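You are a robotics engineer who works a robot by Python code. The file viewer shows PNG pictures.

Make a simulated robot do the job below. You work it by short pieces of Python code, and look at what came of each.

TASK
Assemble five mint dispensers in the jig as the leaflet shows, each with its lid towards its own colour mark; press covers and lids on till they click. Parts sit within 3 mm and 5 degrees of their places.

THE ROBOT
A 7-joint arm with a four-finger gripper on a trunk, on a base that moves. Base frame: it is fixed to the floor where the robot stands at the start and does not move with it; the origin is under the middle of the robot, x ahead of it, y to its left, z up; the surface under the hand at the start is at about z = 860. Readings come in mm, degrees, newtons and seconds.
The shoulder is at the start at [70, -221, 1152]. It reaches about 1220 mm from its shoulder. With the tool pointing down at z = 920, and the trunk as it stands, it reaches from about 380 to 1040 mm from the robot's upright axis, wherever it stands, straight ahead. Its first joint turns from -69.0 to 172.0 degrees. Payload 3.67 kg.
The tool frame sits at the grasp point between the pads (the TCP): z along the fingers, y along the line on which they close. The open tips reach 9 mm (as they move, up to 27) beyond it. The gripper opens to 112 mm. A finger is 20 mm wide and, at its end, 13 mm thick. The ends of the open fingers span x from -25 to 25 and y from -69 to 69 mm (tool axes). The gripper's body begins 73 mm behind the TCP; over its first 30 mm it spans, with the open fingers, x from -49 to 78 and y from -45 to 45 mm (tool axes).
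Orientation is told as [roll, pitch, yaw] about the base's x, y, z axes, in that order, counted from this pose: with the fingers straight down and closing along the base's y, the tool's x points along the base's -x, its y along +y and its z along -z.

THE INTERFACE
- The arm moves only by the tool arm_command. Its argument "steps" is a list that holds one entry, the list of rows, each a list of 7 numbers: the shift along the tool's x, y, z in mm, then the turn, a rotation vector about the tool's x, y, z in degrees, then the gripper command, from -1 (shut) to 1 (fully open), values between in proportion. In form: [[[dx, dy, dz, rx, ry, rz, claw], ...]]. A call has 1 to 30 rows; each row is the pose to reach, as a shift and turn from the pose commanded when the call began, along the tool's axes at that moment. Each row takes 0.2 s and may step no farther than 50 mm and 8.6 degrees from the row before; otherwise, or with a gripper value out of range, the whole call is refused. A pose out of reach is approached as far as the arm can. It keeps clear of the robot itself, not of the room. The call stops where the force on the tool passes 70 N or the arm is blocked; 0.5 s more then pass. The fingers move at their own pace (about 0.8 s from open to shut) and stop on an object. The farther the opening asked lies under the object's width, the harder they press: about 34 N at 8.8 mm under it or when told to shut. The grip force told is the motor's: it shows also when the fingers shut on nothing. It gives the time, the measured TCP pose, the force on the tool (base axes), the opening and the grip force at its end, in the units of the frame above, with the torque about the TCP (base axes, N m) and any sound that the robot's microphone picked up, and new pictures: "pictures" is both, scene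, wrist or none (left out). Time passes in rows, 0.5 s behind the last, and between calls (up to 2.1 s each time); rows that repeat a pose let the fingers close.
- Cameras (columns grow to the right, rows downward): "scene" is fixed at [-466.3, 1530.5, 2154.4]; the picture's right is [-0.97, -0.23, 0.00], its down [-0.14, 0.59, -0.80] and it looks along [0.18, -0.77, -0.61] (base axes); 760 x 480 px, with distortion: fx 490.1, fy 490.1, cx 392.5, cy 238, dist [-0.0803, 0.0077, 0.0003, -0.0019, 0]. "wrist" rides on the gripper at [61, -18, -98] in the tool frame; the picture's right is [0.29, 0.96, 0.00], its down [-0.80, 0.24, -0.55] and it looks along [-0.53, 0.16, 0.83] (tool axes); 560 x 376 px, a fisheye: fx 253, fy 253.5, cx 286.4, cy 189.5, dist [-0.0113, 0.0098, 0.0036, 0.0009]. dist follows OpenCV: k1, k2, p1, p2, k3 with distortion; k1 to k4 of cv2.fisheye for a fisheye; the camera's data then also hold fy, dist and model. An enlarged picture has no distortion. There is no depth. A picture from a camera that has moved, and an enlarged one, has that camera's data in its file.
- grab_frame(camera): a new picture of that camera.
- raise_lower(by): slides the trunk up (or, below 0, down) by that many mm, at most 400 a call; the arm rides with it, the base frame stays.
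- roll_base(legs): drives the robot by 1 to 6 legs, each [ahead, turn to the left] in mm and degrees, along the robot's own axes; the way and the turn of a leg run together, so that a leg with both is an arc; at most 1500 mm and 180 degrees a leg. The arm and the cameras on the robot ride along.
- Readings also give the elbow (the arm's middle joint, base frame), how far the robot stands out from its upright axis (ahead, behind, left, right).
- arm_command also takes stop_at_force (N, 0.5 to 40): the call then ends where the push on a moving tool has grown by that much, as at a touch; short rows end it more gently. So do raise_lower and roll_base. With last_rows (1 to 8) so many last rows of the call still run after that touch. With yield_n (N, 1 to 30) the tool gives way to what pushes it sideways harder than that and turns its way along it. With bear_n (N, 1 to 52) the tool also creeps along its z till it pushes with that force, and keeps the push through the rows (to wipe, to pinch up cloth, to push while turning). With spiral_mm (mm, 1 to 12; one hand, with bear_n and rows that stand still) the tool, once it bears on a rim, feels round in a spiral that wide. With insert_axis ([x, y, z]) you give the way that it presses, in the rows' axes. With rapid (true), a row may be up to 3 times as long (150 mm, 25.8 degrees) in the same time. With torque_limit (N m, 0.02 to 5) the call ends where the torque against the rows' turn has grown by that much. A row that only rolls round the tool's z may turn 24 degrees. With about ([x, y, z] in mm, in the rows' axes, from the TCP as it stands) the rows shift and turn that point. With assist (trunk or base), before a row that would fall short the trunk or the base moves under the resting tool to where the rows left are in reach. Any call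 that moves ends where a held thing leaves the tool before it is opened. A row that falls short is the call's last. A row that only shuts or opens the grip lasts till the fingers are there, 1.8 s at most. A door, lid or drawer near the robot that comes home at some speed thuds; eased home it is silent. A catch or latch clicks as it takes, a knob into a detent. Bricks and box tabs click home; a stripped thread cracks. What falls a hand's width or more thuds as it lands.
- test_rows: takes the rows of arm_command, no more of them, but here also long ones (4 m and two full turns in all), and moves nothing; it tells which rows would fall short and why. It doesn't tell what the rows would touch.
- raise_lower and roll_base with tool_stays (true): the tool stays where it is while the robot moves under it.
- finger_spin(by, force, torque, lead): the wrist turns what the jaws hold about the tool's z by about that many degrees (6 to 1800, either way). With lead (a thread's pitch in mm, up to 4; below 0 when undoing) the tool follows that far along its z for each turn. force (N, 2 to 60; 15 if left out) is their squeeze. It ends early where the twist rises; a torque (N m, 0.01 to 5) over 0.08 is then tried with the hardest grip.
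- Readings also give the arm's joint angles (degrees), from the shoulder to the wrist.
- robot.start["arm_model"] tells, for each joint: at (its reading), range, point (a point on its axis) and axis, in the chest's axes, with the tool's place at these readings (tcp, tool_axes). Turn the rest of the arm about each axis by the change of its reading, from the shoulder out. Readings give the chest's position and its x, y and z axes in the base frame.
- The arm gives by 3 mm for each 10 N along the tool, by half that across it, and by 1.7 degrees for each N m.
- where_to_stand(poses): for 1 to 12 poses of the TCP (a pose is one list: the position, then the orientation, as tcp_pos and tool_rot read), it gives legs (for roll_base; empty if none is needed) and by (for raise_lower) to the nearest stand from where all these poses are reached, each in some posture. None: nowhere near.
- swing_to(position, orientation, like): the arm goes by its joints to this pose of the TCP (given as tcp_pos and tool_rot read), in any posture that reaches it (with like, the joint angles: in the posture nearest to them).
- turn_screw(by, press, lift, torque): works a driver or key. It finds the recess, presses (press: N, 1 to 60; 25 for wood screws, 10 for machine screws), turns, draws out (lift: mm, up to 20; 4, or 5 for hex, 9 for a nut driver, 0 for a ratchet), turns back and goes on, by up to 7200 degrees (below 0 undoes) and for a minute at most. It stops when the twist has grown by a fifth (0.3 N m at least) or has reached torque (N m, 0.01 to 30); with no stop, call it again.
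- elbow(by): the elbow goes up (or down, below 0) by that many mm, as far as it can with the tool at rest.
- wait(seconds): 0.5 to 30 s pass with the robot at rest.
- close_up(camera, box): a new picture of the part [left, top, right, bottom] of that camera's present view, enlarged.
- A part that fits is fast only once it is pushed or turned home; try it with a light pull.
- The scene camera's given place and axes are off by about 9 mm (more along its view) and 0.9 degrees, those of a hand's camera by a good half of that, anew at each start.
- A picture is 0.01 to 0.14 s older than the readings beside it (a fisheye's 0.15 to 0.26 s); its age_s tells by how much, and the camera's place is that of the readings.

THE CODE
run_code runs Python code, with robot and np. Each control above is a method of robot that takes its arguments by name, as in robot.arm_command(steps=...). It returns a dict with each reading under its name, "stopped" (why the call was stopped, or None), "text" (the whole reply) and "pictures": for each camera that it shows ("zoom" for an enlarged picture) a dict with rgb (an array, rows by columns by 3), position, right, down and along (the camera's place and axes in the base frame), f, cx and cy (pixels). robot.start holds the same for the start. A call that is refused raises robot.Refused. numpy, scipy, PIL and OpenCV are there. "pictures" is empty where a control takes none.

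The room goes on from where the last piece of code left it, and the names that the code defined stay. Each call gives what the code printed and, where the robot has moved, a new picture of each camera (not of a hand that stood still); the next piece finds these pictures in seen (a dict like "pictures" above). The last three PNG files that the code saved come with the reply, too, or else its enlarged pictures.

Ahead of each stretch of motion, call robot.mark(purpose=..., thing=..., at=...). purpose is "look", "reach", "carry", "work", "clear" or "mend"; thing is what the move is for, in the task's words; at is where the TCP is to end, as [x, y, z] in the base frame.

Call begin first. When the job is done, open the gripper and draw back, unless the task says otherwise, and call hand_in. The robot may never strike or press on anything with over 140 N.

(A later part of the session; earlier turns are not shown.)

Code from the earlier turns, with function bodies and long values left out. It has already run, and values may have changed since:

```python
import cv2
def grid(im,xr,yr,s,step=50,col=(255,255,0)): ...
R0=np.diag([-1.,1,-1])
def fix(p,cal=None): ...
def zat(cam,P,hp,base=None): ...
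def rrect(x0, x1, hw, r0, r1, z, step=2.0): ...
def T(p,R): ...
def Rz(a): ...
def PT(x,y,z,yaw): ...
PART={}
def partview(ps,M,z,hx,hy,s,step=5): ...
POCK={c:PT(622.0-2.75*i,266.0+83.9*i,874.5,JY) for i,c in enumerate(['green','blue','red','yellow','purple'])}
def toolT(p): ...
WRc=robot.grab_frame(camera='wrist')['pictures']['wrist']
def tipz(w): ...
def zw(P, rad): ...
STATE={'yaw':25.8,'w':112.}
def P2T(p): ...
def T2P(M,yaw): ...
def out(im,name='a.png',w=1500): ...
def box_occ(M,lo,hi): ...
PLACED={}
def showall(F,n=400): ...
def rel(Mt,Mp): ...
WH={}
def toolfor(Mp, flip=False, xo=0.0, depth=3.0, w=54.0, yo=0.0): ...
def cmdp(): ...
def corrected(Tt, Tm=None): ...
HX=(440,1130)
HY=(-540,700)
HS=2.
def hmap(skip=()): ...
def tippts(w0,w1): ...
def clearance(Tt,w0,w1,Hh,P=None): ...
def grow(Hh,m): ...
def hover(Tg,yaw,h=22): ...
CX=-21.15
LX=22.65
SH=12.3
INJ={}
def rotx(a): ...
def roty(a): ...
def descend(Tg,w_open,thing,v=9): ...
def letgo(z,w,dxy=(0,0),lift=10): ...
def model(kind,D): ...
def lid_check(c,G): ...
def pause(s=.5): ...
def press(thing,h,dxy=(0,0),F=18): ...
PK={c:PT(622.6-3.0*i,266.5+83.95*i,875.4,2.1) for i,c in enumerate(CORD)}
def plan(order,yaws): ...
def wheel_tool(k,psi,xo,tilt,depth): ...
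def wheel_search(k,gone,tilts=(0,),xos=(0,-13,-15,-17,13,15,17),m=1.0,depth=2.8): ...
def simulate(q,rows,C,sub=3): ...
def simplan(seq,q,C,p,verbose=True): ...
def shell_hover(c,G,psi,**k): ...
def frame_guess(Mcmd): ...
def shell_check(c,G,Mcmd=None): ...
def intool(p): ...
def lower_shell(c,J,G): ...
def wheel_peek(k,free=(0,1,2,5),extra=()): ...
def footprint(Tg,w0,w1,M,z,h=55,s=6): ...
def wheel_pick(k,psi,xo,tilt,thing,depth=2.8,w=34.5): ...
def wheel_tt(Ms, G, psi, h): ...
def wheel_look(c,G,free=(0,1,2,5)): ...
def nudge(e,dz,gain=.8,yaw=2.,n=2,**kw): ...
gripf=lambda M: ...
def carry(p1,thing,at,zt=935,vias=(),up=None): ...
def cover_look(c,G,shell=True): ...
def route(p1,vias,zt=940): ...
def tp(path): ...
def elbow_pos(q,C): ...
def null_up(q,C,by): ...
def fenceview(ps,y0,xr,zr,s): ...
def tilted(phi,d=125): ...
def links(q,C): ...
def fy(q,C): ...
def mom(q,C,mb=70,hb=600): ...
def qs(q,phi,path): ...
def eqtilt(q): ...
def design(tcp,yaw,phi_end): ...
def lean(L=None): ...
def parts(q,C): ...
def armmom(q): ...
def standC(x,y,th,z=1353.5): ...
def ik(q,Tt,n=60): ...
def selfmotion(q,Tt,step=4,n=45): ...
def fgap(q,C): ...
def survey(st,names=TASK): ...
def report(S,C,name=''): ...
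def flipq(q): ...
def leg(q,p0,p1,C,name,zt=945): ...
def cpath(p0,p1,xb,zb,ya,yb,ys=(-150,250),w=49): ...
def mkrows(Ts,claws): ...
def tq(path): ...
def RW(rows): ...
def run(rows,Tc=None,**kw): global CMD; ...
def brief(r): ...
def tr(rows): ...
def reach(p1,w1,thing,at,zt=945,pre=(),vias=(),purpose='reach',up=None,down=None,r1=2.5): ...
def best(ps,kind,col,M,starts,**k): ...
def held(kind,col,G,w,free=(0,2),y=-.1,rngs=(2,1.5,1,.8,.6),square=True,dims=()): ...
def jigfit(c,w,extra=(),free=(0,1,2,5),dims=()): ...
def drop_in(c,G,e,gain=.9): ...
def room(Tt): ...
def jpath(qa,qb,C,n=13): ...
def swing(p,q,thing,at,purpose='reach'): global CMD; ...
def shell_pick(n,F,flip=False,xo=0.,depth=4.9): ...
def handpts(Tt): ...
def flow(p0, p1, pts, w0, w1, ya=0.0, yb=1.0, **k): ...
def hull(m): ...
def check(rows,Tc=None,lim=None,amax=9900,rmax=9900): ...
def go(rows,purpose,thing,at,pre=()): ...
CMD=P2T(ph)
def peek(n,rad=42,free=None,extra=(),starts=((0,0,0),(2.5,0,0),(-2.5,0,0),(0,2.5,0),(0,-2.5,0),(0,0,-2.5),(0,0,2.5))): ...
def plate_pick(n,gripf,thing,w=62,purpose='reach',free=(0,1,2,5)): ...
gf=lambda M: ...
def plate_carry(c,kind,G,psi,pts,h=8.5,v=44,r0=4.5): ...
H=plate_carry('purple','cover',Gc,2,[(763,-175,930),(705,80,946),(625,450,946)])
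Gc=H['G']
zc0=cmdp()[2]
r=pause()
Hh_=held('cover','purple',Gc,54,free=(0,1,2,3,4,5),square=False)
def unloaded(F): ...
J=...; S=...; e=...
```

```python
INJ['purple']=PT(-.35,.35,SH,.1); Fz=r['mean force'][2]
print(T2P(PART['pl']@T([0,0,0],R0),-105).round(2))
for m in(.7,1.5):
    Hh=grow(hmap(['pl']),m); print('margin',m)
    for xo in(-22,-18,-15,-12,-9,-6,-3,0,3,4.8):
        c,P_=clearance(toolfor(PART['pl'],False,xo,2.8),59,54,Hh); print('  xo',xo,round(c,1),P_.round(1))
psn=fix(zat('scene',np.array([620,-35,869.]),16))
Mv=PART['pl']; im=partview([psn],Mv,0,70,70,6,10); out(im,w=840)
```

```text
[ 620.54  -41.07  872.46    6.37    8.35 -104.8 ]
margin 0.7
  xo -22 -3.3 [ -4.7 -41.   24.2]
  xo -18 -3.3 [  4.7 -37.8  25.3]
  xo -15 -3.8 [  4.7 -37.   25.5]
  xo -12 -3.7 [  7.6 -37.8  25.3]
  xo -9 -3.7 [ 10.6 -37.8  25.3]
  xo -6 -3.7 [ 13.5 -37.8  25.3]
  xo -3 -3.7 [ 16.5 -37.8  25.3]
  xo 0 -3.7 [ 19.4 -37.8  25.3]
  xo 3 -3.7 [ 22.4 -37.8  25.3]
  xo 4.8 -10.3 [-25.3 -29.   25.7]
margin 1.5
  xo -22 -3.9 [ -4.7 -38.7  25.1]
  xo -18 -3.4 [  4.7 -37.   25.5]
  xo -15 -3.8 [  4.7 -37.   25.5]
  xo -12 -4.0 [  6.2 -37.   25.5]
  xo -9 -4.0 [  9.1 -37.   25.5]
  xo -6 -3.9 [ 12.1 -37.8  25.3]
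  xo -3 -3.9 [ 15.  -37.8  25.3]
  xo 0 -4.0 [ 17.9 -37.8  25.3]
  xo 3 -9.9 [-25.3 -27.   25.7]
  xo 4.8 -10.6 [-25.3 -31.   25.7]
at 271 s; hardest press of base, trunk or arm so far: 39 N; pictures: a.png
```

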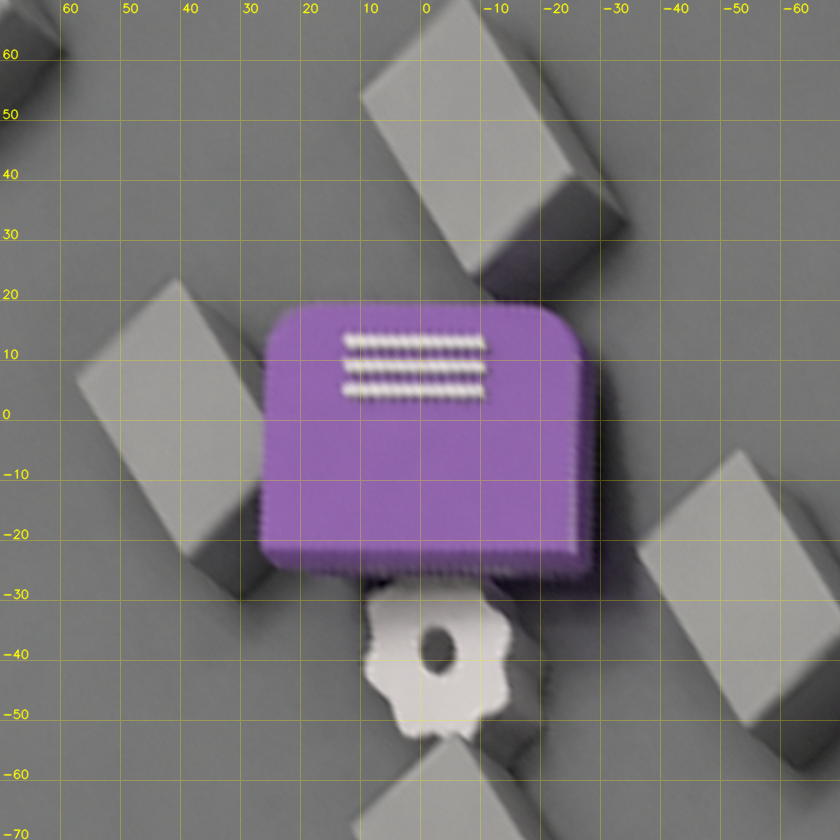

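```python
def lidtool(M,dyaw,xo,yo,dpitch,depth,xr=-3,w=54):
    # tool turned by dyaw against the lid and pitched by dpitch about the point xr; depth holds at xr
    return M@T([xr,0,0],Rz(dyaw))@roty(dpitch)@T([xo-xr,yo,0],np.eye(3))@np.linalg.inv(T([0,0,tipz(w)-depth],R0))
def lid_search(M,n,m=1.0,dyaws=range(0,-22,-3),xos=(6,8,10,12,14,16,18),dps=(0,-2,-4,-6),depth=2.6,Hb=None):
    old=PART[n]; PART[n]=M; Hb=grow(hmap([n]),m) if Hb is None else Hb; PART[n]=old; res_=[]; lidp=rrect(-20.8,20.8,26.75,0,9,0)[0]@M[:3,:3].T+M[:3,3]
    for dy in dyaws:
        for xo in xos:
            for dp in dps:
                Tt=lidtool(M,dy,xo,0,dp,depth); Q=(lidp-Tt[:3,3])@Tt[:3,:3]; Q=Q[(np.abs(Q[:,0])<26.3)&(np.abs(Q[:,0])>3.7)]; lo,hi=Q[:,1].min(),Q[:,1].max()
                w0=hi-lo+3.5; yo=(hi+lo)/2; Tt=Tt@T([0,yo,0],np.eye(3)); c,P_=clearance(Tt,w0,53.5,Hb); res_.append((round(float(c),1),dy,xo,dp,round(w0,1),round(yo,1),P_.round().tolist()))
    return sorted(res_,reverse=True)
print(T2P(lidtool(PART['pl'],0,4.8,0,0,2.8),-105).round(1),T2P(toolfor(PART['pl'],False,4.8,2.8),-105).round(1),T2P(lidtool(PART['pl'],-10,12,0,-5,2.6),-105).round(1))
for a in lid_search(PART['pl'],'pl')[:25]: print(a)
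```

```text
[ 616.   -48.2  894.3    6.4    8.4 -104.8] [ 616.   -48.2  894.3    6.4    8.4 -104.8] [ 612.4  -52.5  894.7    4.8    4.3 -115.3]
(-2.5, -15, 18, -2, np.float64(62.5), np.float64(0.5), [25.0, -43.0, 24.0])
(-2.6, -15, 18, -4, np.float64(62.5), np.float64(0.5), [25.0, -43.0, 24.0])
(-2.7, -21, 14, 0, np.float64(65.0), np.float64(0.1), [16.0, -42.0, 24.0])
(-2.7, -21, 8, 0, np.float64(65.0), np.float64(0.1), [11.0, -42.0, 24.0])
(-2.8, -15, 18, -6, np.float64(62.5), np.float64(0.5), [25.0, -43.0, 24.0])
(-2.8, -15, 14, 0, np.float64(63.4), np.float64(0.0), [24.0, -40.0, 25.0])
(-2.8, -18, 18, 0, np.float64(63.5), np.float64(0.4), [-25.0, -35.0, 26.0])
(-2.8, -18, 18, -2, np.float64(63.5), np.float64(0.4), [24.0, -42.0, 24.0])
(-2.8, -18, 16, 0, np.float64(64.3), np.float64(0.0), [21.0, -42.0, 24.0])
(-2.8, -18, 12, 0, np.float64(64.3), np.float64(0.0), [19.0, -40.0, 25.0])
(-2.8, -21, 16, 0, np.float64(65.0), np.float64(0.1), [18.0, -42.0, 24.0])
(-2.8, -21, 16, -2, np.float64(65.0), np.float64(0.1), [21.0, -41.0, 25.0])
(-2.8, -21, 14, -2, np.float64(65.0), np.float64(0.1), [19.0, -41.0, 25.0])
(-2.8, -21, 12, 0, np.float64(65.0), np.float64(0.1), [16.0, -41.0, 25.0])
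(-2.8, -21, 10, 0, np.float64(65.0), np.float64(0.1), [12.0, -42.0, 24.0])
(-2.8, -21, 10, -2, np.float64(65.0), np.float64(0.1), [15.0, -41.0, 25.0])
(-2.8, -21, 8, -2, np.float64(65.0), np.float64(0.1), [14.0, -41.0, 25.0])
(-2.8, -21, 8, -4, np.float64(65.0), np.float64(0.1), [14.0, -41.0, 25.0])
(-2.9, -12, 12, 0, np.float64(62.4), np.float64(-0.0), [24.0, -40.0, 25.0])
(-2.9, -15, 16, 0, np.float64(63.1), np.float64(0.2), [25.0, -40.0, 25.0])
(-2.9, -15, 10, 0, np.float64(62.6), np.float64(-0.4), [19.0, -40.0, 25.0])
(-2.9, -18, 18, -4, np.float64(63.5), np.float64(0.4), [24.0, -42.0, 24.0])
(-2.9, -18, 16, -2, np.float64(64.3), np.float64(0.0), [24.0, -40.0, 25.0])
(-2.9, -18, 14, 0, np.float64(64.3), np.float64(0.0), [21.0, -40.0, 25.0])
(-2.9, -18, 12, -2, np.float64(64.3), np.float64(0.0), [19.0, -40.0, 25.0])
at 271 s; hardest press of base, trunk or arm so far: 39 N; pictures: none, as the robot has not moved
```

```python
M=PART['pl']; Hb=hmap(['pl']); s_=6; X=70-(np.arange(840)+.5)/s_; Q=np.stack([X[:,None]+0*X[None],X[None]+0*X[:,None],np.zeros((840,840))],-1)@M[:3,:3].T+M[:3,3]
D=Hb[((Q[...,0]-HX[0])*HS).astype(int),((Q[...,1]-HY[0])*HS).astype(int)]-Q[...,2]
im=cv2.applyColorMap(np.clip(128+(D+2.6)*16,0,255).astype(np.uint8),cv2.COLORMAP_JET)[...,::-1].copy(); im[np.abs(D+2.6)<.08]=0
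P_=rrect(-20.8,20.8,26.75,0,9,0)[0]; 
for p_ in P_: cv2.circle(im,(int((70-p_[1])*s_),int((70-p_[0])*s_)),2,(255,255,255),-1)
out(grid(im,(-70,70),(-70,70),s_,10),w=840)
Hb=grow(Hb,.8)
for a in lid_search(M,'pl',dyaws=range(-12,25,4),xos=(-24,-21,-18,-15,-10,-5,0,3,6,9,12,15,18,21,24),dps=(4,0,-4,-8,-12,-16),Hb=Hb)[:25]: print(a)
```

```text
(0.4, -12, 24, -16, np.float64(60.1), np.float64(1.2), [25.0, 31.0, 26.0])
(0.1, -8, 24, -16, np.float64(58.9), np.float64(0.9), [-14.0, -29.0, 26.0])
(0.0, -8, 21, -16, np.float64(59.4), np.float64(0.6), [25.0, 27.0, 26.0])
(-0.2, -12, 21, -16, np.float64(60.6), np.float64(0.9), [25.0, 27.0, 26.0])
(-0.3, -8, 18, -16, np.float64(59.7), np.float64(0.5), [25.0, 27.0, 26.0])
(-0.4, -8, 15, -16, np.float64(60.2), np.float64(0.2), [25.0, 31.0, 26.0])
(-0.6, 0, -21, 4, np.float64(57.0), np.float64(-0.0), [5.0, -39.0, 25.0])
(-0.6, -4, 24, -16, np.float64(57.8), np.float64(0.4), [-12.0, -33.0, 26.0])
(-0.6, -4, 21, -16, np.float64(58.0), np.float64(0.3), [-15.0, -33.0, 26.0])
(-0.6, -4, 18, -16, np.float64(58.3), np.float64(0.2), [-16.0, -31.0, 26.0])
(-0.6, -4, 15, -16, np.float64(58.4), np.float64(0.1), [-19.0, -31.0, 26.0])
(-0.6, -4, 12, -16, np.float64(58.7), np.float64(-0.0), [-22.0, -31.0, 26.0])
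(-0.6, -12, 18, -16, np.float64(61.4), np.float64(0.5), [25.0, 27.0, 26.0])
(-1.0, 4, -24, 4, np.float64(58.4), np.float64(0.3), [5.0, -38.0, 25.0])
(-1.0, -8, -15, 0, np.float64(60.2), np.float64(0.2), [-24.0, 35.0, 26.0])
(-1.1, 0, 18, -16, np.float64(57.0), np.float64(0.0), [-16.0, -35.0, 26.0])
(-1.1, 0, 15, -16, np.float64(57.0), np.float64(0.0), [-19.0, -35.0, 26.0])
(-1.1, 0, 12, -16, np.float64(57.0), np.float64(0.0), [-22.0, -35.0, 26.0])
(-1.1, 0, 9, -16, np.float64(57.0), np.float64(0.0), [-25.0, -35.0, 26.0])
(-1.2, -4, -18, 4, np.float64(58.6), np.float64(0.0), [-25.0, 33.0, 26.0])
(-1.3, 0, 24, -16, np.float64(57.0), np.float64(0.0), [-9.0, -35.0, 26.0])
(-1.3, 0, 21, -16, np.float64(57.0), np.float64(-0.0), [-12.0, -35.0, 26.0])
(-1.6, 8, -24, 4, np.float64(60.0), np.float64(0.5), [5.0, -37.0, 26.0])
(-1.6, -12, -10, 4, np.float64(60.8), np.float64(0.8), [-16.0, 35.0, 26.0])
(-1.7, 4, -21, 4, np.float64(58.6), np.float64(0.2), [5.0, -37.0, 26.0])
at 271 s; hardest press of base, trunk or arm so far: 39 N; pictures: a.png
```

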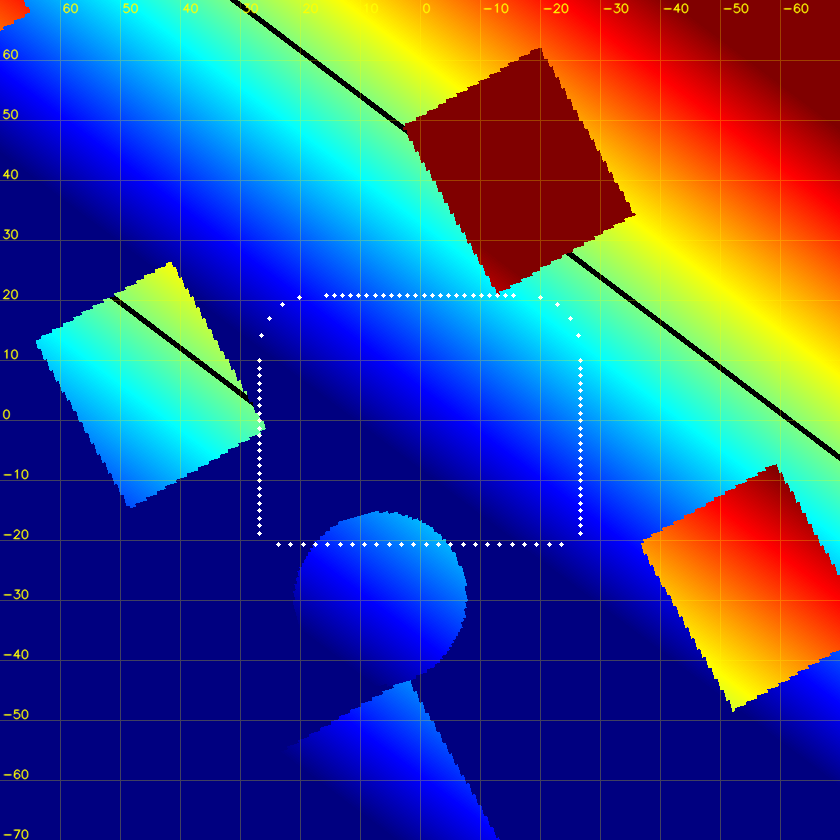

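```python
def lentool(M,yc,dr,dp,depth,yr=6):
    # fingers close along the lid's length; the near pair grips round y=yr
    return M@T([0,yr,0],Rz(90))@roty(dr)@rotx(dp)@T([yc-yr,0,0],np.eye(3))@np.linalg.inv(T([0,0,tipz(42)-depth],R0))
res_=[]
for m in(1.0,2.0):
    Hb=grow(hmap(['pl']),m); res_=[]
    for yc in(19,21,23,25,27):
        for dr in(0,-2,-4,-6):
            for dp in(-2,0,2,4):
                Tt=lentool(M,yc,dr,dp,3.4); c,P_=clearance(Tt,49,41.5,Hb); Gi=np.linalg.inv(Tt)@M
                res_.append((round(float(c),1),yc,dr,dp,P_.round().tolist(),[round(tipz(42)-(Gi@[x,y,0,1])[2],1) for x in(20.8,-20.8) for y in(yc-25,min(yc-5,17.7))]))
    for a in sorted(res_,reverse=True)[:10]: print(m,a)
print(T2P(lentool(M,23,-4,0,3.4),-15).round(1))
```

```text
1.0 (1.7, 27, -6, -2, [-11.0, -21.0, 27.0], [np.float64(3.1), np.float64(1.5), np.float64(4.5), np.float64(2.9)])
1.0 (1.6, 25, -6, -2, [25.0, 21.0, 27.0], [np.float64(3.3), np.float64(1.5), np.float64(4.8), np.float64(2.9)])
1.0 (0.9, 27, -6, 0, [-11.0, -22.0, 27.0], [np.float64(3.8), np.float64(2.2), np.float64(3.8), np.float64(2.2)])
1.0 (0.9, 25, -6, 0, [-12.0, -21.0, 27.0], [np.float64(4.0), np.float64(2.2), np.float64(4.0), np.float64(2.2)])
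1.0 (0.6, 27, -4, -2, [-11.0, -21.0, 27.0], [np.float64(3.0), np.float64(1.9), np.float64(4.4), np.float64(3.3)])
1.0 (0.6, 23, -6, 0, [25.0, -33.0, 26.0], [np.float64(4.2), np.float64(2.2), np.float64(4.2), np.float64(2.2)])
1.0 (0.5, 25, -4, -2, [-12.0, -21.0, 27.0], [np.float64(3.1), np.float64(1.9), np.float64(4.5), np.float64(3.3)])
1.0 (-0.1, 27, -6, 2, [-14.0, -27.0, 27.0], [np.float64(4.5), np.float64(2.9), np.float64(3.1), np.float64(1.5)])
1.0 (-0.1, 25, -6, 2, [25.0, -34.0, 26.0], [np.float64(4.8), np.float64(2.9), np.float64(3.3), np.float64(1.5)])
1.0 (-0.2, 27, -4, 0, [-14.0, -26.0, 27.0], [np.float64(3.7), np.float64(2.6), np.float64(3.7), np.float64(2.6)])
2.0 (1.4, 27, -6, -2, [-9.0, -21.0, 27.0], [np.float64(3.1), np.float64(1.5), np.float64(4.5), np.float64(2.9)])
2.0 (1.4, 25, -6, -2, [-14.0, -25.0, 27.0], [np.float64(3.3), np.float64(1.5), np.float64(4.8), np.float64(2.9)])
2.0 (0.7, 27, -6, 0, [-11.0, -24.0, 27.0], [np.float64(3.8), np.float64(2.2), np.float64(3.8), np.float64(2.2)])
2.0 (0.6, 25, -6, 0, [-11.0, -21.0, 27.0], [np.float64(4.0), np.float64(2.2), np.float64(4.0), np.float64(2.2)])
2.0 (0.3, 27, -4, -2, [-9.0, -21.0, 27.0], [np.float64(3.0), np.float64(1.9), np.float64(4.4), np.float64(3.3)])
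2.0 (0.2, 25, -4, -2, [-11.0, -21.0, 27.0], [np.float64(3.1), np.float64(1.9), np.float64(4.5), np.float64(3.3)])
2.0 (-0.3, 25, -6, 2, [-15.0, -28.0, 27.0], [np.float64(4.8), np.float64(2.9), np.float64(3.3), np.float64(1.5)])
2.0 (-0.5, 27, -4, 0, [-14.0, -28.0, 27.0], [np.float64(3.7), np.float64(2.6), np.float64(3.7), np.float64(2.6)])
2.0 (-0.5, 27, -6, 2, [-12.0, -27.0, 27.0], [np.float64(4.5), np.float64(2.9), np.float64(3.1), np.float64(1.5)])
2.0 (-0.6, 25, -4, 0, [-15.0, -28.0, 27.0], [np.float64(3.8), np.float64(2.6), np.float64(3.8), np.float64(2.6)])
[637.4 -49.5 898.8   8.5 -10.3 -16.3]
at 271 s; hardest press of base, trunk or arm so far: 39 N; pictures: none, as the robot has not moved
```

```python
gfl=lambda M: lentool(M,24,-6,0,3.4)
Tg=gfl(PART['pl']); ph,p=hover(Tg,-16,19); print(ph.round(1))
pre=letgo(cmdp()[2]+.38*Fz,61,lift=12); pre[0][3]=pre[1][3]=pre[2][3]=.2; p0=pre[-1][:6]
rows=flow(p0,ph,[p0[:3]+[2,-14,14],(615,400,952),(635,100,950),ph[:3]+[0,14,16]],63,49,.05,.95,r0=2,r1=3); print(len(rows))
r=go(rows,'reach','purple lid',p,pre); lean()
F=peek('pl',42); rel(PART['pl'],F['M']); Fb=wheel_peek('B',extra=[box_occ(F['M'],(-22,-28,-7),(22,28,1))]); rel(WH['B'],Fb['M'])
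out([showall(F,480)[0],footprint(gfl(F['M']),49,41.5,F['M'],0,60,4),zat('scene',PK['purple'][:3,3],14)['rgb']],w=1700)
```

```text
[632.9 -51.2 917.8   8.6 -12.2 -16.6]
17
t 272.2 [593.7, 602.4, 924.9] [0.0, -1.4, 2.1] F [-0.2, -0.6, -0.4] Tq [0.04, 0.02, 0.01] w 62.4 g 0.1 el 212.2  []
check 18 gap 626 max ahead 9189 right 3113 over hull -1773 end q [115. -19. -25. 134. -43.  40.  89.] least margin j2 0
   leaflet 213 wall 440 low 880
t 276.7 [634.9, -51.2, 919.7] [8.3, -12.3, -16.3] F [-0.2, -0.7, -0.9] Tq [-0.03, 0.0, 0.01] w 49.1 g 0.0 el -284.8  []
t 277.2 [634.8, -51.5, 919.4] [8.3, -12.3, -16.3] F [-0.3, 0.4, 1.1] Tq [-0.03, 0.02, 0.01] w 49.1 g 0.1 el -284.8  ['mean force: [0.18, 0.25, -0.36]']
   meas-cmd [ 0.58 -1.26  1.81 -0.18 -0.12  0.24]
lean right 0.02 ahead 0.00 q [124.1, 37.4, 6.8, 133.5, -143.4, -33.8, 153.4]
   scores [131, 81, 131, 131, 131, 131, 131]
pl pos [619.43 -40.36 874.56] yaw -106.94 tilt 7.8 (n [-0.107 -0.083  0.991]) n 162 med 0.07 inl 0.96
part in target frame [-0.7  -1.02  2.15] rot [-1.62 -2.19 -1.93]
B pos [633.92 -13.87 869.87] yaw -6.42 tilt 0.0 (n [0. 0. 1.]) n 73 med 0.05 inl 1.00
part in target frame [-0.56  0.42  0.71] rot [0.   0.   0.23]
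at 277 s; hardest press of base, trunk or arm so far: 39 N; pictures: scene, wrist, a.png
```

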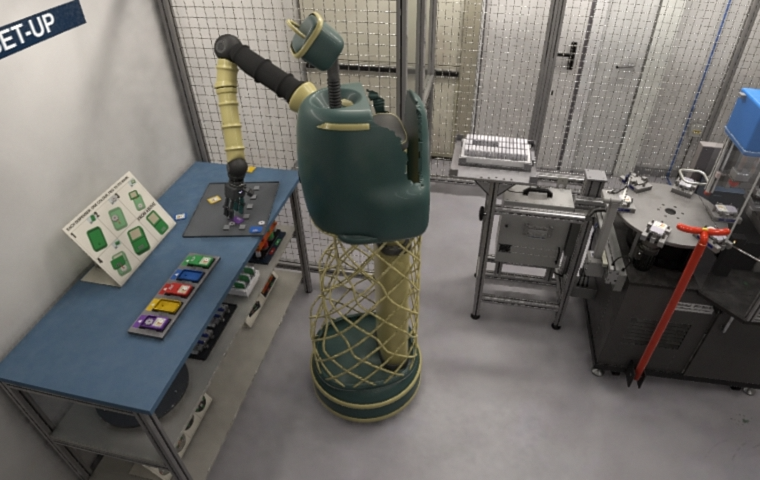

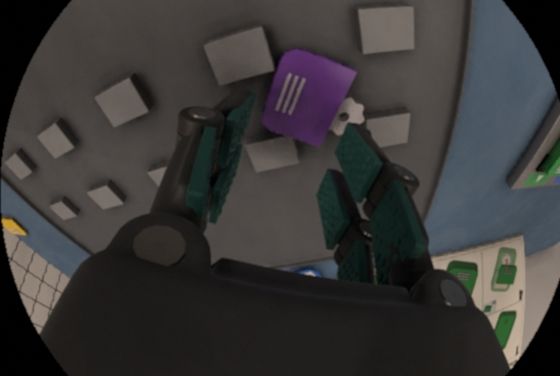

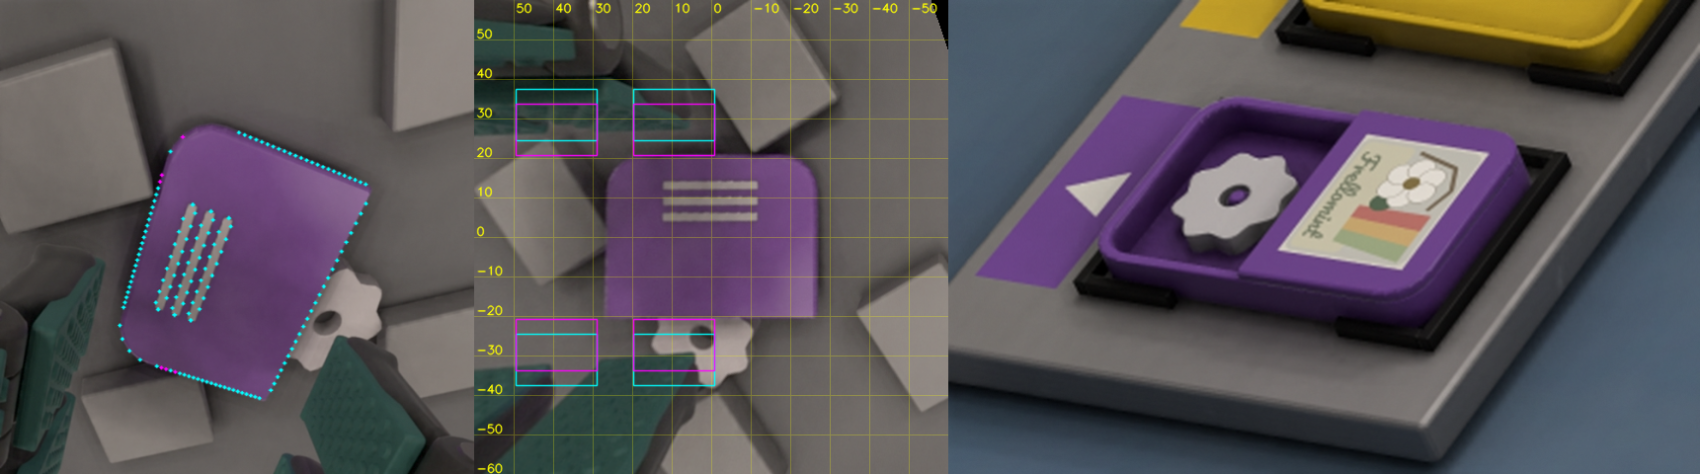

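```python
Mm=F['M'].copy(); Mm[:3,3]+=[.5,-.5,-2.0]; PART['pl']=Mm; Hb=grow(hmap(['pl']),1.5)
for yc,dr,d in[(24,-6,3.4),(24,-5,3.6),(23,-6,3.8),(23,-7,3.8)]: print(yc,dr,d,clearance(lentool(Mm,yc,dr,0,d),49,41.5,Hb))
gfl=lambda M: lentool(M,23,-6,0,3.6)
PART['pl']=F['M'].copy(); PART['pl'][2,3]-=1.0
Tg=gfl(PART['pl']); r=descend(Tg,49,'purple lid')
F4=peek('pl',37); Tc=toolT(WRc); H=held('lid','purple',np.linalg.inv(Tc)@F4['M'],49,free=range(6),square=False,rngs=(1.2,.8,.6)); PART['pl']=Tc@H['G']; Tg=gfl(PART['pl'])
print('trim',(corrected(Tg)-cmdp()).round(2))
out(showall(H,300),w=1200)
```

```text
24 -6 3.4 (np.float64(-6.745514154456714), array([ 25.3       , -36.        ,  25.28387741]))
24 -5 3.6 (np.float64(-6.8228933620112), array([ 25.3       , -36.        ,  25.28387741]))
23 -6 3.8 (np.float64(-7.375717613961683), array([ 25.3       , -34.75      ,  25.48563787]))
23 -7 3.8 (np.float64(-7.508440907841646), array([ 25.3       , -34.75      ,  25.48563787]))
move [  2.85   3.93 -19.96  -2.08   1.83  -1.49] 4
t 278.4 [636.9, -47.0, 899.1] [6.6, -10.4, -17.9] F [2.3, 0.7, 1.1] Tq [-0.05, 0.01, 0.02] w 49.1 g 0.2 el -296.0  []
t 278.9 [636.8, -46.8, 899.2] [6.7, -10.5, -17.9] F [2.4, 0.1, 1.7] Tq [-0.01, -0.05, 0.06] w 49.1 g 0.1 el -298.6  ['mean force: [2.47, 0.86, 1.45]']
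   meas-cmd [ 0.88 -0.31  1.35  0.24 -0.24  0.18]
   scores [144, 144, 89, 144, 144, 144, 144]
pl pos [619.59 -40.59 873.22] yaw -106.88 tilt 8.6 (n [-0.121 -0.087  0.989]) n 164 med 0.06 inl 0.87
held: pos [22.73 -1.11 22.37] x-axis [ 0.0053 -1.      0.0001] normal [-0.0922 -0.0006 -0.9957] n 309 med 0.04 inl 0.96 
trim [-0.47 -1.18  0.21  0.32 -0.91 -0.22]
at 279 s; hardest press of base, trunk or arm so far: 39 N; pictures: scene, wrist, a.png
```

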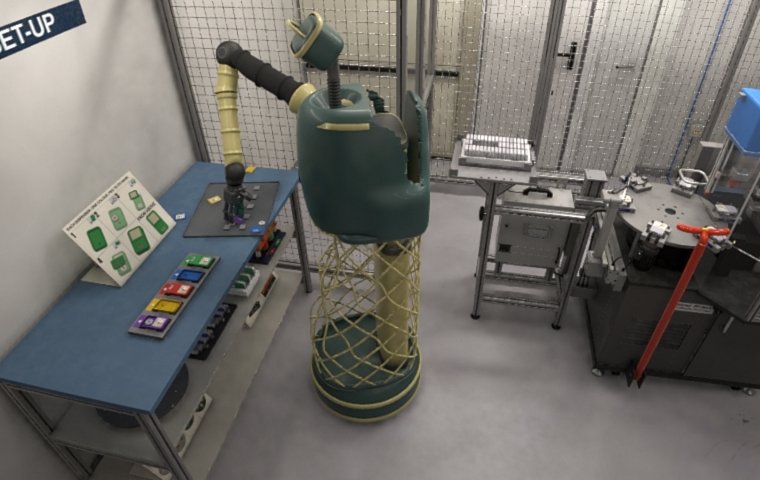

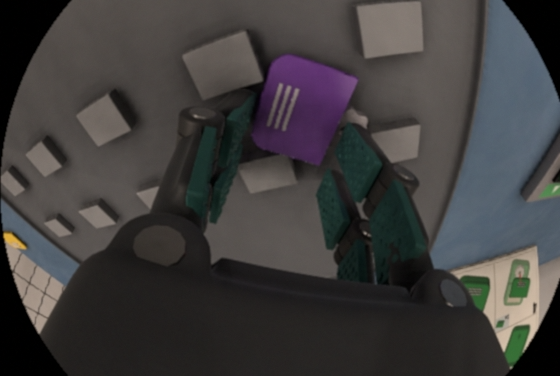

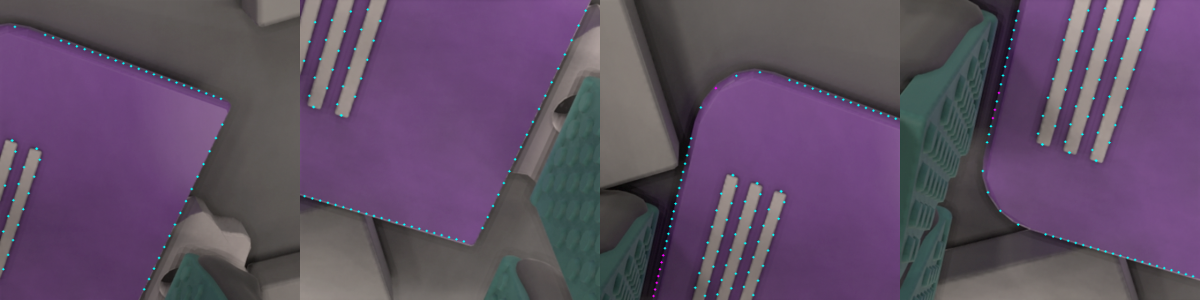

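```python
p1=cmdp(); p1[:2]+=[.3,-1.0]
r=run([np.r_[p1,45.5],np.r_[p1,34.5],np.r_[p1,34.5]]); r=pause()
G0=H['G'].copy(); G0[1,3]=0
H=held('lid','purple',G0,42,free=range(6),square=False,rngs=(1.5,1,.8,.6)); Gl=H['G']
print('depth at pads',[round(tipz(42)-(Gl@[x,y,0,1])[2],2) for x in(-20.8,20.8) for y in(-2,17)])
psn=fix(zat('scene',np.array([730,-30,865.]),24))
out(showall(H,300),'a.png',w=1200); out(partview([psn],PT(730,-30,863,0),0,130,130,3,20),'b.png',w=780)
```

```text
t 279.7 [635.6, -48.9, 898.5] [6.7, -10.4, -18.5] F [0.0, 1.5, 0.2] Tq [-0.02, 0.01, -0.01] w 41.6 g 21.0 el -297.3  ['mean force: [0.35, -0.52, 0.48]']
t 280.2 [635.7, -48.8, 898.5] [6.7, -10.5, -18.5] F [-0.5, 1.0, 0.8] Tq [0.0, -0.03, 0.01] w 41.6 g 21.9 el -297.3  ['mean force: [-0.56, -0.12, 0.45]']
   meas-cmd [-0.05 -0.99  0.29  0.32 -0.16 -0.33]
held: pos [22.78  0.08 21.93] x-axis [-0.0004 -0.998   0.0632] normal [-0.0994 -0.0629 -0.9931] n 296 med 0.05 inl 0.94 
depth at pads [np.float64(6.26), np.float64(4.38), np.float64(3.63), np.float64(1.75)]
at 280 s; hardest press of base, trunk or arm so far: 39 N; pictures: scene, wrist, a.png, b.png
```

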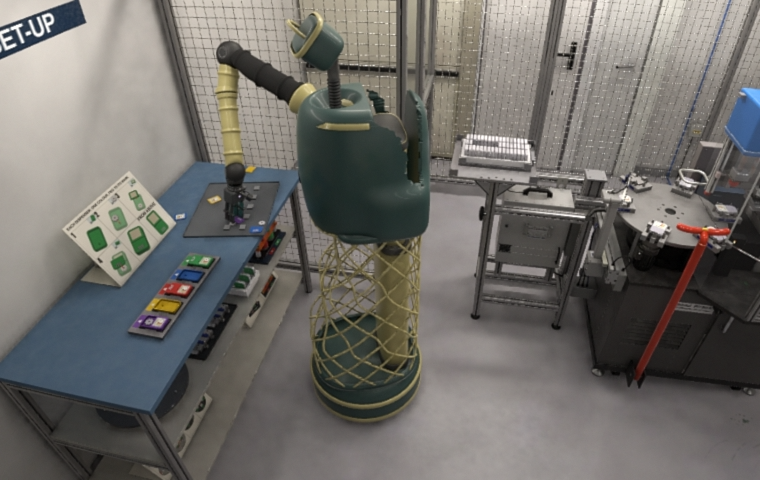

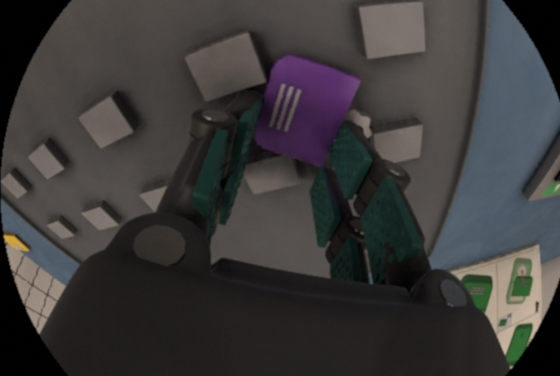

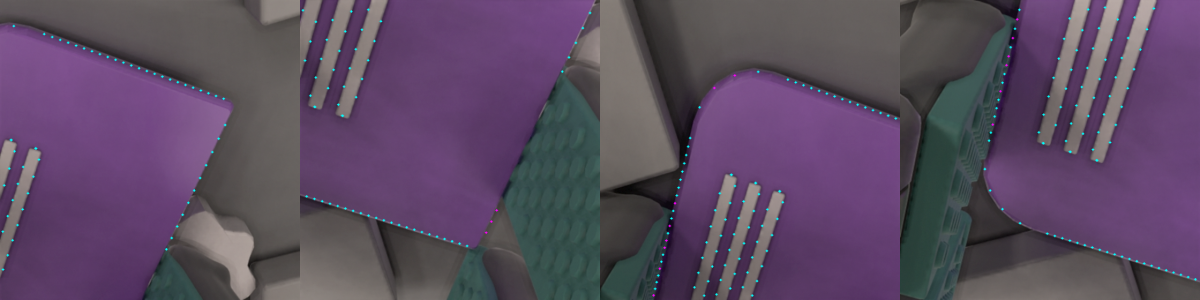

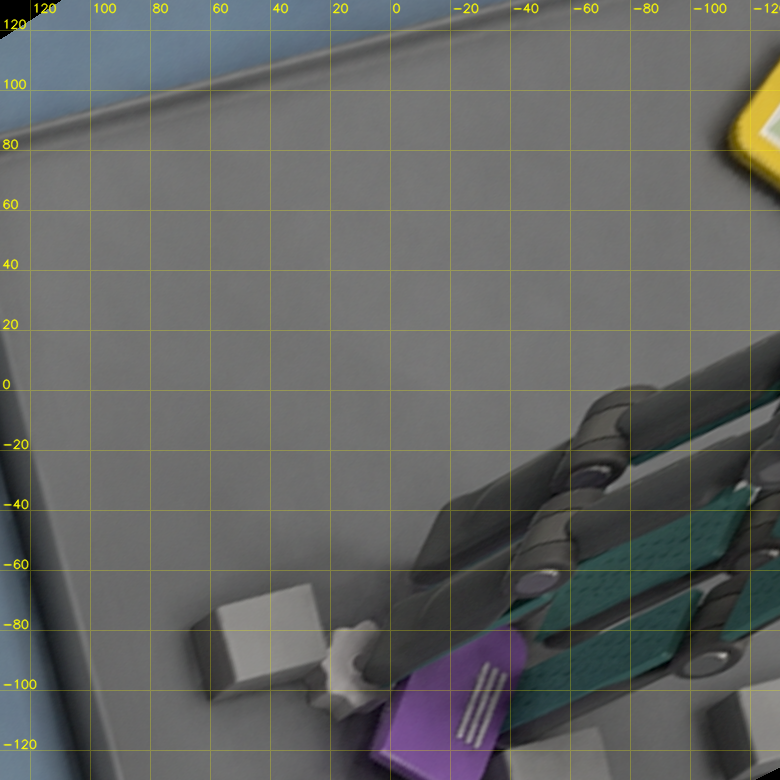

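```python
ML=PT(742,-22,869.1,-100); Tt=ML@PT(0,0,1.6,0)@np.linalg.inv(Gl); p1=T2P(Tt,-10); print(p1.round(1),'lowest tip',(tippts(41.6,41.6)@Tt[:3,:3].T+Tt[:3,3])[:,2].min().round(1))
c0=cmdp(); w=34.5
rows=flow(c0,p1,[c0[:3]+[0,0,12],c0[:3]+[22,5,27],p1[:3]+[-22,-5,29],p1[:3]+[0,0,12]],w,w,.15,.85,v=26,r0=2.5,r1=3); print(np.array(rows)[:,:3].round(1).tolist())
r=go(rows,'carry','purple lid',p1); assert r['grip_width']>40
H=held('lid','purple',Gl,42,free=range(6),square=False,rngs=(1.5,1,.8,.6)); Mw=toolT(WRc)@H['G']; print(Mw[:3,3].round(1),Mw[:3,2].round(3))
out([zw(Mw[:3,3],50)['rgb']],w=400)
```

```text
[762.4 -24.3 894.7  -3.6  -5.7 -10. ] lowest tip 863.9
[[636.5, -48.2, 902.8], [644.1, -46.4, 915.1], [666.8, -41.9, 923.0], [691.2, -37.6, 924.3], [715.7, -33.5, 923.7], [739.8, -29.1, 920.3], [756.9, -25.5, 909.9], [762.1, -24.4, 898.9], [762.4, -24.3, 894.7]]
check 10 gap 222 max ahead 8247 right 6955 over hull -1082 end q [120.  18.   2. 111. -77. -17.  95.] least margin j4 13
   leaflet 85 wall 307 low 863
t 282.4 [762.3, -23.8, 895.7] [-3.4, -5.9, -10.0] F [0.0, 0.4, 0.5] Tq [0.04, 0.0, -0.04] w 41.6 g 21.6 el -117.0  []
t 282.9 [762.3, -24.0, 895.7] [-3.4, -5.9, -10.1] F [0.6, -0.3, 1.1] Tq [0.03, -0.02, 0.0] w 41.6 g 21.5 el -117.0  ['mean force: [-0.13, 0.24, 0.58]']
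   meas-cmd [-0.04  0.19  1.04  0.14 -0.39 -0.07]
held: pos [22.87  0.06 21.8 ] x-axis [-0.0007 -0.9985  0.0547] normal [-0.0999 -0.0544 -0.9935] n 295 med 0.04 inl 0.94 
[742.  -21.8 871.7] [-0.005  0.007  1.   ]
at 283 s; hardest press of base, trunk or arm so far: 39 N; pictures: scene, wrist, a.png
```

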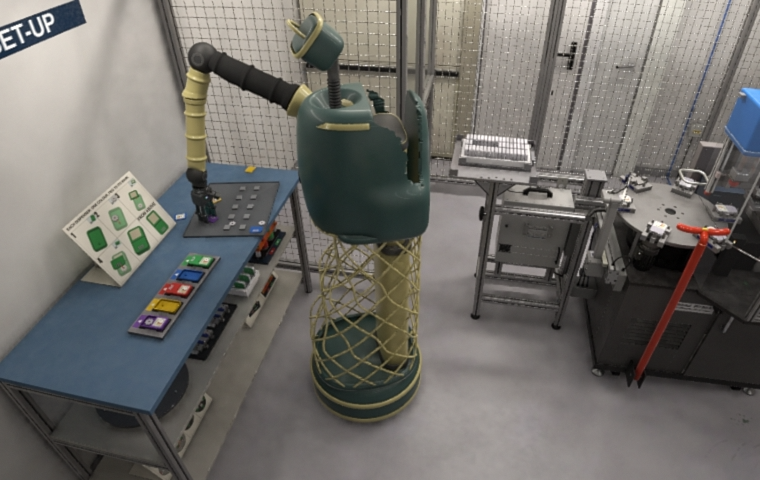

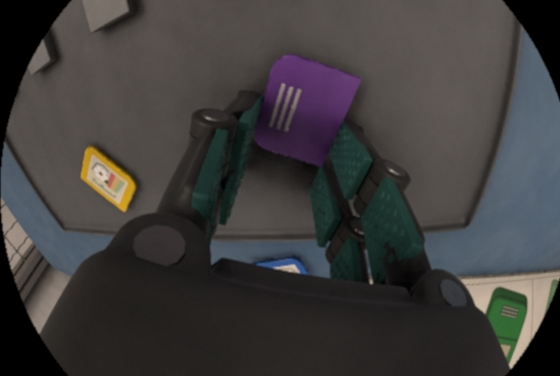

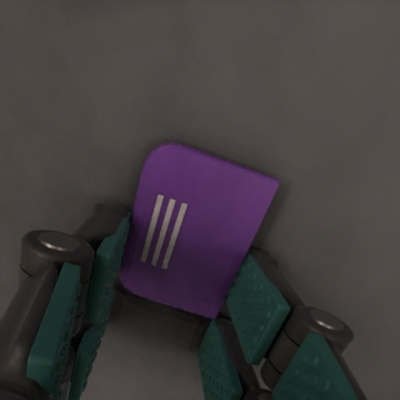

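```python
PART['pl']=PT(742,-22,869.1,-100)
gf=lambda M: toolfor(M,True,-4.8,2.9)
Tg=gf(PART['pl']); ph,p=hover(Tg,80,13); print(ph.round(1))
pre=letgo(cmdp()[2]-1.3,49,lift=11); p0=pre[-1][:6]
rows=flow(p0,ph,[(p0[:3]+ph[:3])/2+[0,0,3]],51,62,0,1,r0=1.5,r1=2); print(len(rows),np.array([room(P2T(x)) for x in rows]).min(0).round())
r=go(rows,'reach','purple lid',p,pre)
F=peek('pl',40,free=(0,1,2,5)); rel(PART['pl'],F['M']); assert F['inl']>.8
PART['pl']=F['M'].copy(); PART['pl'][2,3]-=.5
H=plate_pick('pl',gf,'purple lid'); Gl=H['G']
out(showall(H,300),w=1200)
```

```text
[741.2 -26.7 904.9   0.    0.   80. ]
13 [ 92. 307. 873.]
t 284.6 [761.7, -26.1, 903.2] [-3.3, -5.7, -10.1] F [-0.5, 0.1, -1.1] Tq [0.0, 0.02, -0.01] w 50.6 g 0.1 el -126.1  []
check 14 gap 262 max ahead 8182 right 6866 over hull -1117 end q [120.  35.  14. 113. -81. -30.  -2.] least margin j4 31
   leaflet 92 wall 307 low 873
t 287.5 [739.9, -27.1, 905.3] [0.1, -0.2, 79.8] F [0.5, -0.2, -1.1] Tq [-0.02, -0.03, 0.0] w 61.2 g 0.1 el -257.9  []
t 288.0 [740.1, -27.2, 905.3] [0.1, -0.2, 79.7] F [-0.4, -0.1, -0.4] Tq [-0.01, 0.01, 0.0] w 61.2 g 0.1 el -257.9  ['mean force: [-0.12, 0.08, -0.13]']
   meas-cmd [-0.61 -1.37 -0.44  0.18 -0.27 -0.3 ]
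   scores [131, 131, 79, 54, 131, 131, 79]
pl pos [740.83 -23.93 869.52] yaw -100.34 tilt 0.0 (n [0. 0. 1.]) n 137 med 0.04 inl 0.96
part in target frame [ 2.11 -0.81  0.42] rot [ 0.    0.   -0.34]
move [ -0.59  -0.56 -12.63   0.     0.    -0.34] 3
t 289.0 [740.2, -28.2, 893.0] [0.1, -0.2, 79.7] F [0.1, 0.6, 0.3] Tq [0.0, 0.01, -0.02] w 61.2 g 0.0 el -246.9  []
t 289.5 [740.1, -28.3, 893.0] [0.1, -0.2, 79.7] F [-1.4, -0.6, -0.2] Tq [0.01, 0.03, -0.02] w 61.2 g 0.1 el -250.3  ['mean force: [0.12, 0.04, -0.21]']
   meas-cmd [-1.14 -0.42 -0.29  0.14 -0.4   0.07]
   scores [159, 88, 159, 90, 159, 88, 159]
pl pos [740.67 -22.05 869.49] yaw -100.21 tilt 0.0 (n [0. 0. 1.]) n 162 med 0.03 inl 0.98
held: pos [-5.66 -0.29 22.63] x-axis [ 1.      0.0004 -0.007 ] normal [-0.007   0.0024 -1.    ] n 310 med 0.03 inl 0.97 
trim [0.42 0.96 0.2  0.   0.   0.05]
t 290.5 [742.6, -27.2, 893.3] [0.1, -0.1, 79.7] F [-0.3, 1.0, 1.3] Tq [0.04, 0.05, -0.02] w 54.3 g 27.4 el -251.6  ['mean force: [0.21, 0.17, 0.92]']
t 291.0 [742.7, -27.4, 893.3] [0.1, -0.1, 79.7] F [-0.5, -0.4, 1.3] Tq [0.06, 0.05, 0.0] w 54.3 g 26.8 el -251.6  ['mean force: [0.01, 0.24, 1.05]']
   meas-cmd [-1.25 -1.04  0.92  0.02 -0.26 -0.04]
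planned [-4.8  -0.   22.79] [ 0.  0. -1.]
held: pos [-4.68 -0.19 23.14] x-axis [ 1.     -0.0014 -0.0079] normal [-0.0079  0.0011 -1.    ] n 270 med 0.03 inl 0.96 
depth at pads [np.float64(2.43), np.float64(2.49), np.float64(2.64), np.float64(2.7)]
at 291 s; hardest press of base, trunk or arm so far: 39 N; pictures: scene, wrist, a.png
```

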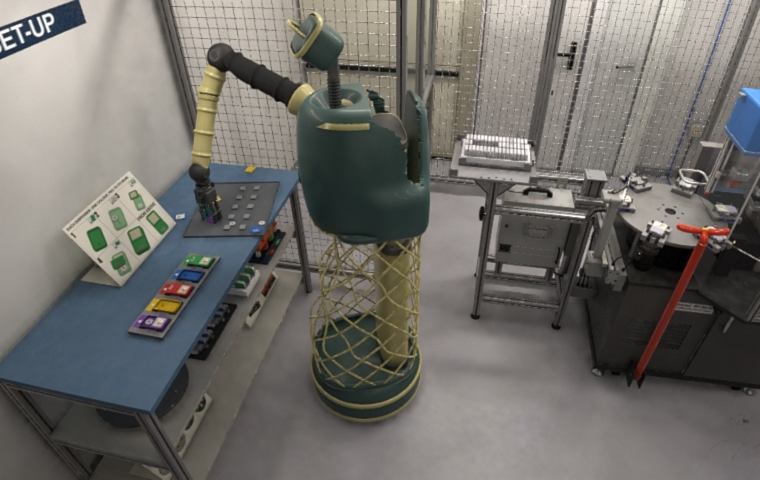

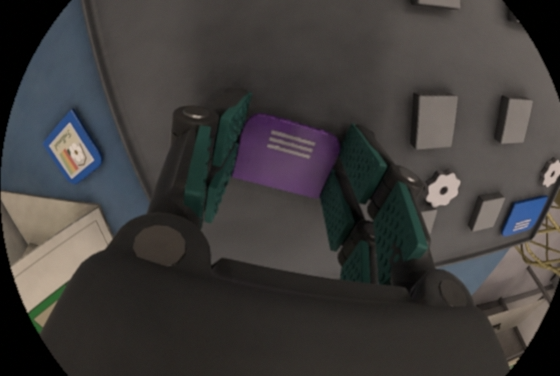

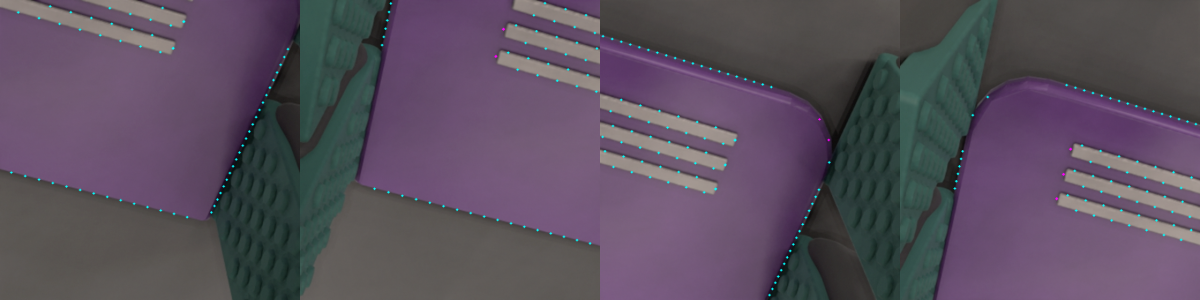

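```python
Fb=wheel_peek('B'); rel(WH['B'],Fb['M']); Fc=peek('bc',40,free=(0,1,5)); rel(PART['bc'],Fc['M'])
PK['purple'][:3,3]=[611.0,602.6,874.8]
H=plate_carry('purple','lid',Gl,182,[(738,0,928),(700,200,946),(655,480,946)],r0=3.5); Gl=H['G']; lean()
POCK['purple']=frame_guess(PK['purple']); C,e=lid_check('purple',Gl); print('pocket in cmd',(POCK['purple'][:3,3]+CMD[:3,3]-toolT(WRc)[:3,3]).round(2))
out(showall(C,450)+[zw((toolT(WRc)@Gl)[:3,3],45)['rgb']],w=900)
```

```text
B pos [631.63 -14.01 869.61] yaw -6.48 tilt 0.0 (n [0. 0. 1.]) n 114 med 0.03 inl 0.98
part in target frame [-2.82  0.02  0.45] rot [0.   0.   0.17]
   scores [133, 73, 133, 133, 133, 87, 121]
bc pos [899.43 -13.57 866.  ] yaw -60.35 tilt 0.0 (n [0. 0. 1.]) n 200 med 0.12 inl 0.67
part in target frame [-0.13 -1.16  0.  ] rot [ 0.    0.   -0.08]
[638.13 603.79 922.1    0.06  -0.46 182.05]
19 [[740.9, -25.5, 898.4], [739.8, -16.1, 913.4], [735.6, 10.5, 925.0], [728.2, 51.2, 931.8]]
check 20 gap 268 max ahead 9624 right 6823 over hull -932 end q [ 93. -11.  55.  60. -67. -61. -94.] least margin j2 12
   leaflet 101 wall 318 low 871
t 295.4 [640.3, 603.8, 922.9] [0.0, -0.3, -177.8] F [-0.3, 0.4, -0.4] Tq [-0.02, -0.02, 0.01] w 54.3 g 27.1 el 176.4  []
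t 295.9 [640.4, 603.6, 922.8] [0.0, -0.4, -177.8] F [-0.5, -1.5, 0.2] Tq [0.0, -0.02, -0.01] w 54.3 g 26.8 el 176.4  ['mean force: [0.17, -0.16, 0.07]']
   meas-cmd [ 0.4   0.39  1.52 -0.02 -0.2   0.13]
held: pos [-4.95 -0.01 23.21] x-axis [0.9989 0.009  0.046 ] normal [ 0.0458  0.0205 -0.9987] n 232 med 0.05 inl 0.98 
lean right -0.00 ahead 0.01 q [93.7, -11.3, 53.8, 60.0, -65.5, -60.9, -94.9]
   scores [195, 130, 198, 120, 195, 195]
jig purple pos [609.88 602.24 875.37] yaw 1.97 tilt 0.0 (n [0. 0. 1.]) n 209 med 0.09 inl 0.95
cover pos [589.66 602.24 891.63] yaw 2.20 tilt 0.0 (n [0. 0. 1.]) n 70 med 0.01 inl 1.00
 cover in pocket: part in target frame [0.94 0.69 0.95] rot [0.   0.   0.24]
 lid: part in target frame [-0.1   0.05  8.84] rot [ 1.11  3.29 -0.57]
pocket in cmd [609.48 601.85 873.86]
at 296 s; hardest press of base, trunk or arm so far: 39 N; pictures: scene, wrist, a.png
```

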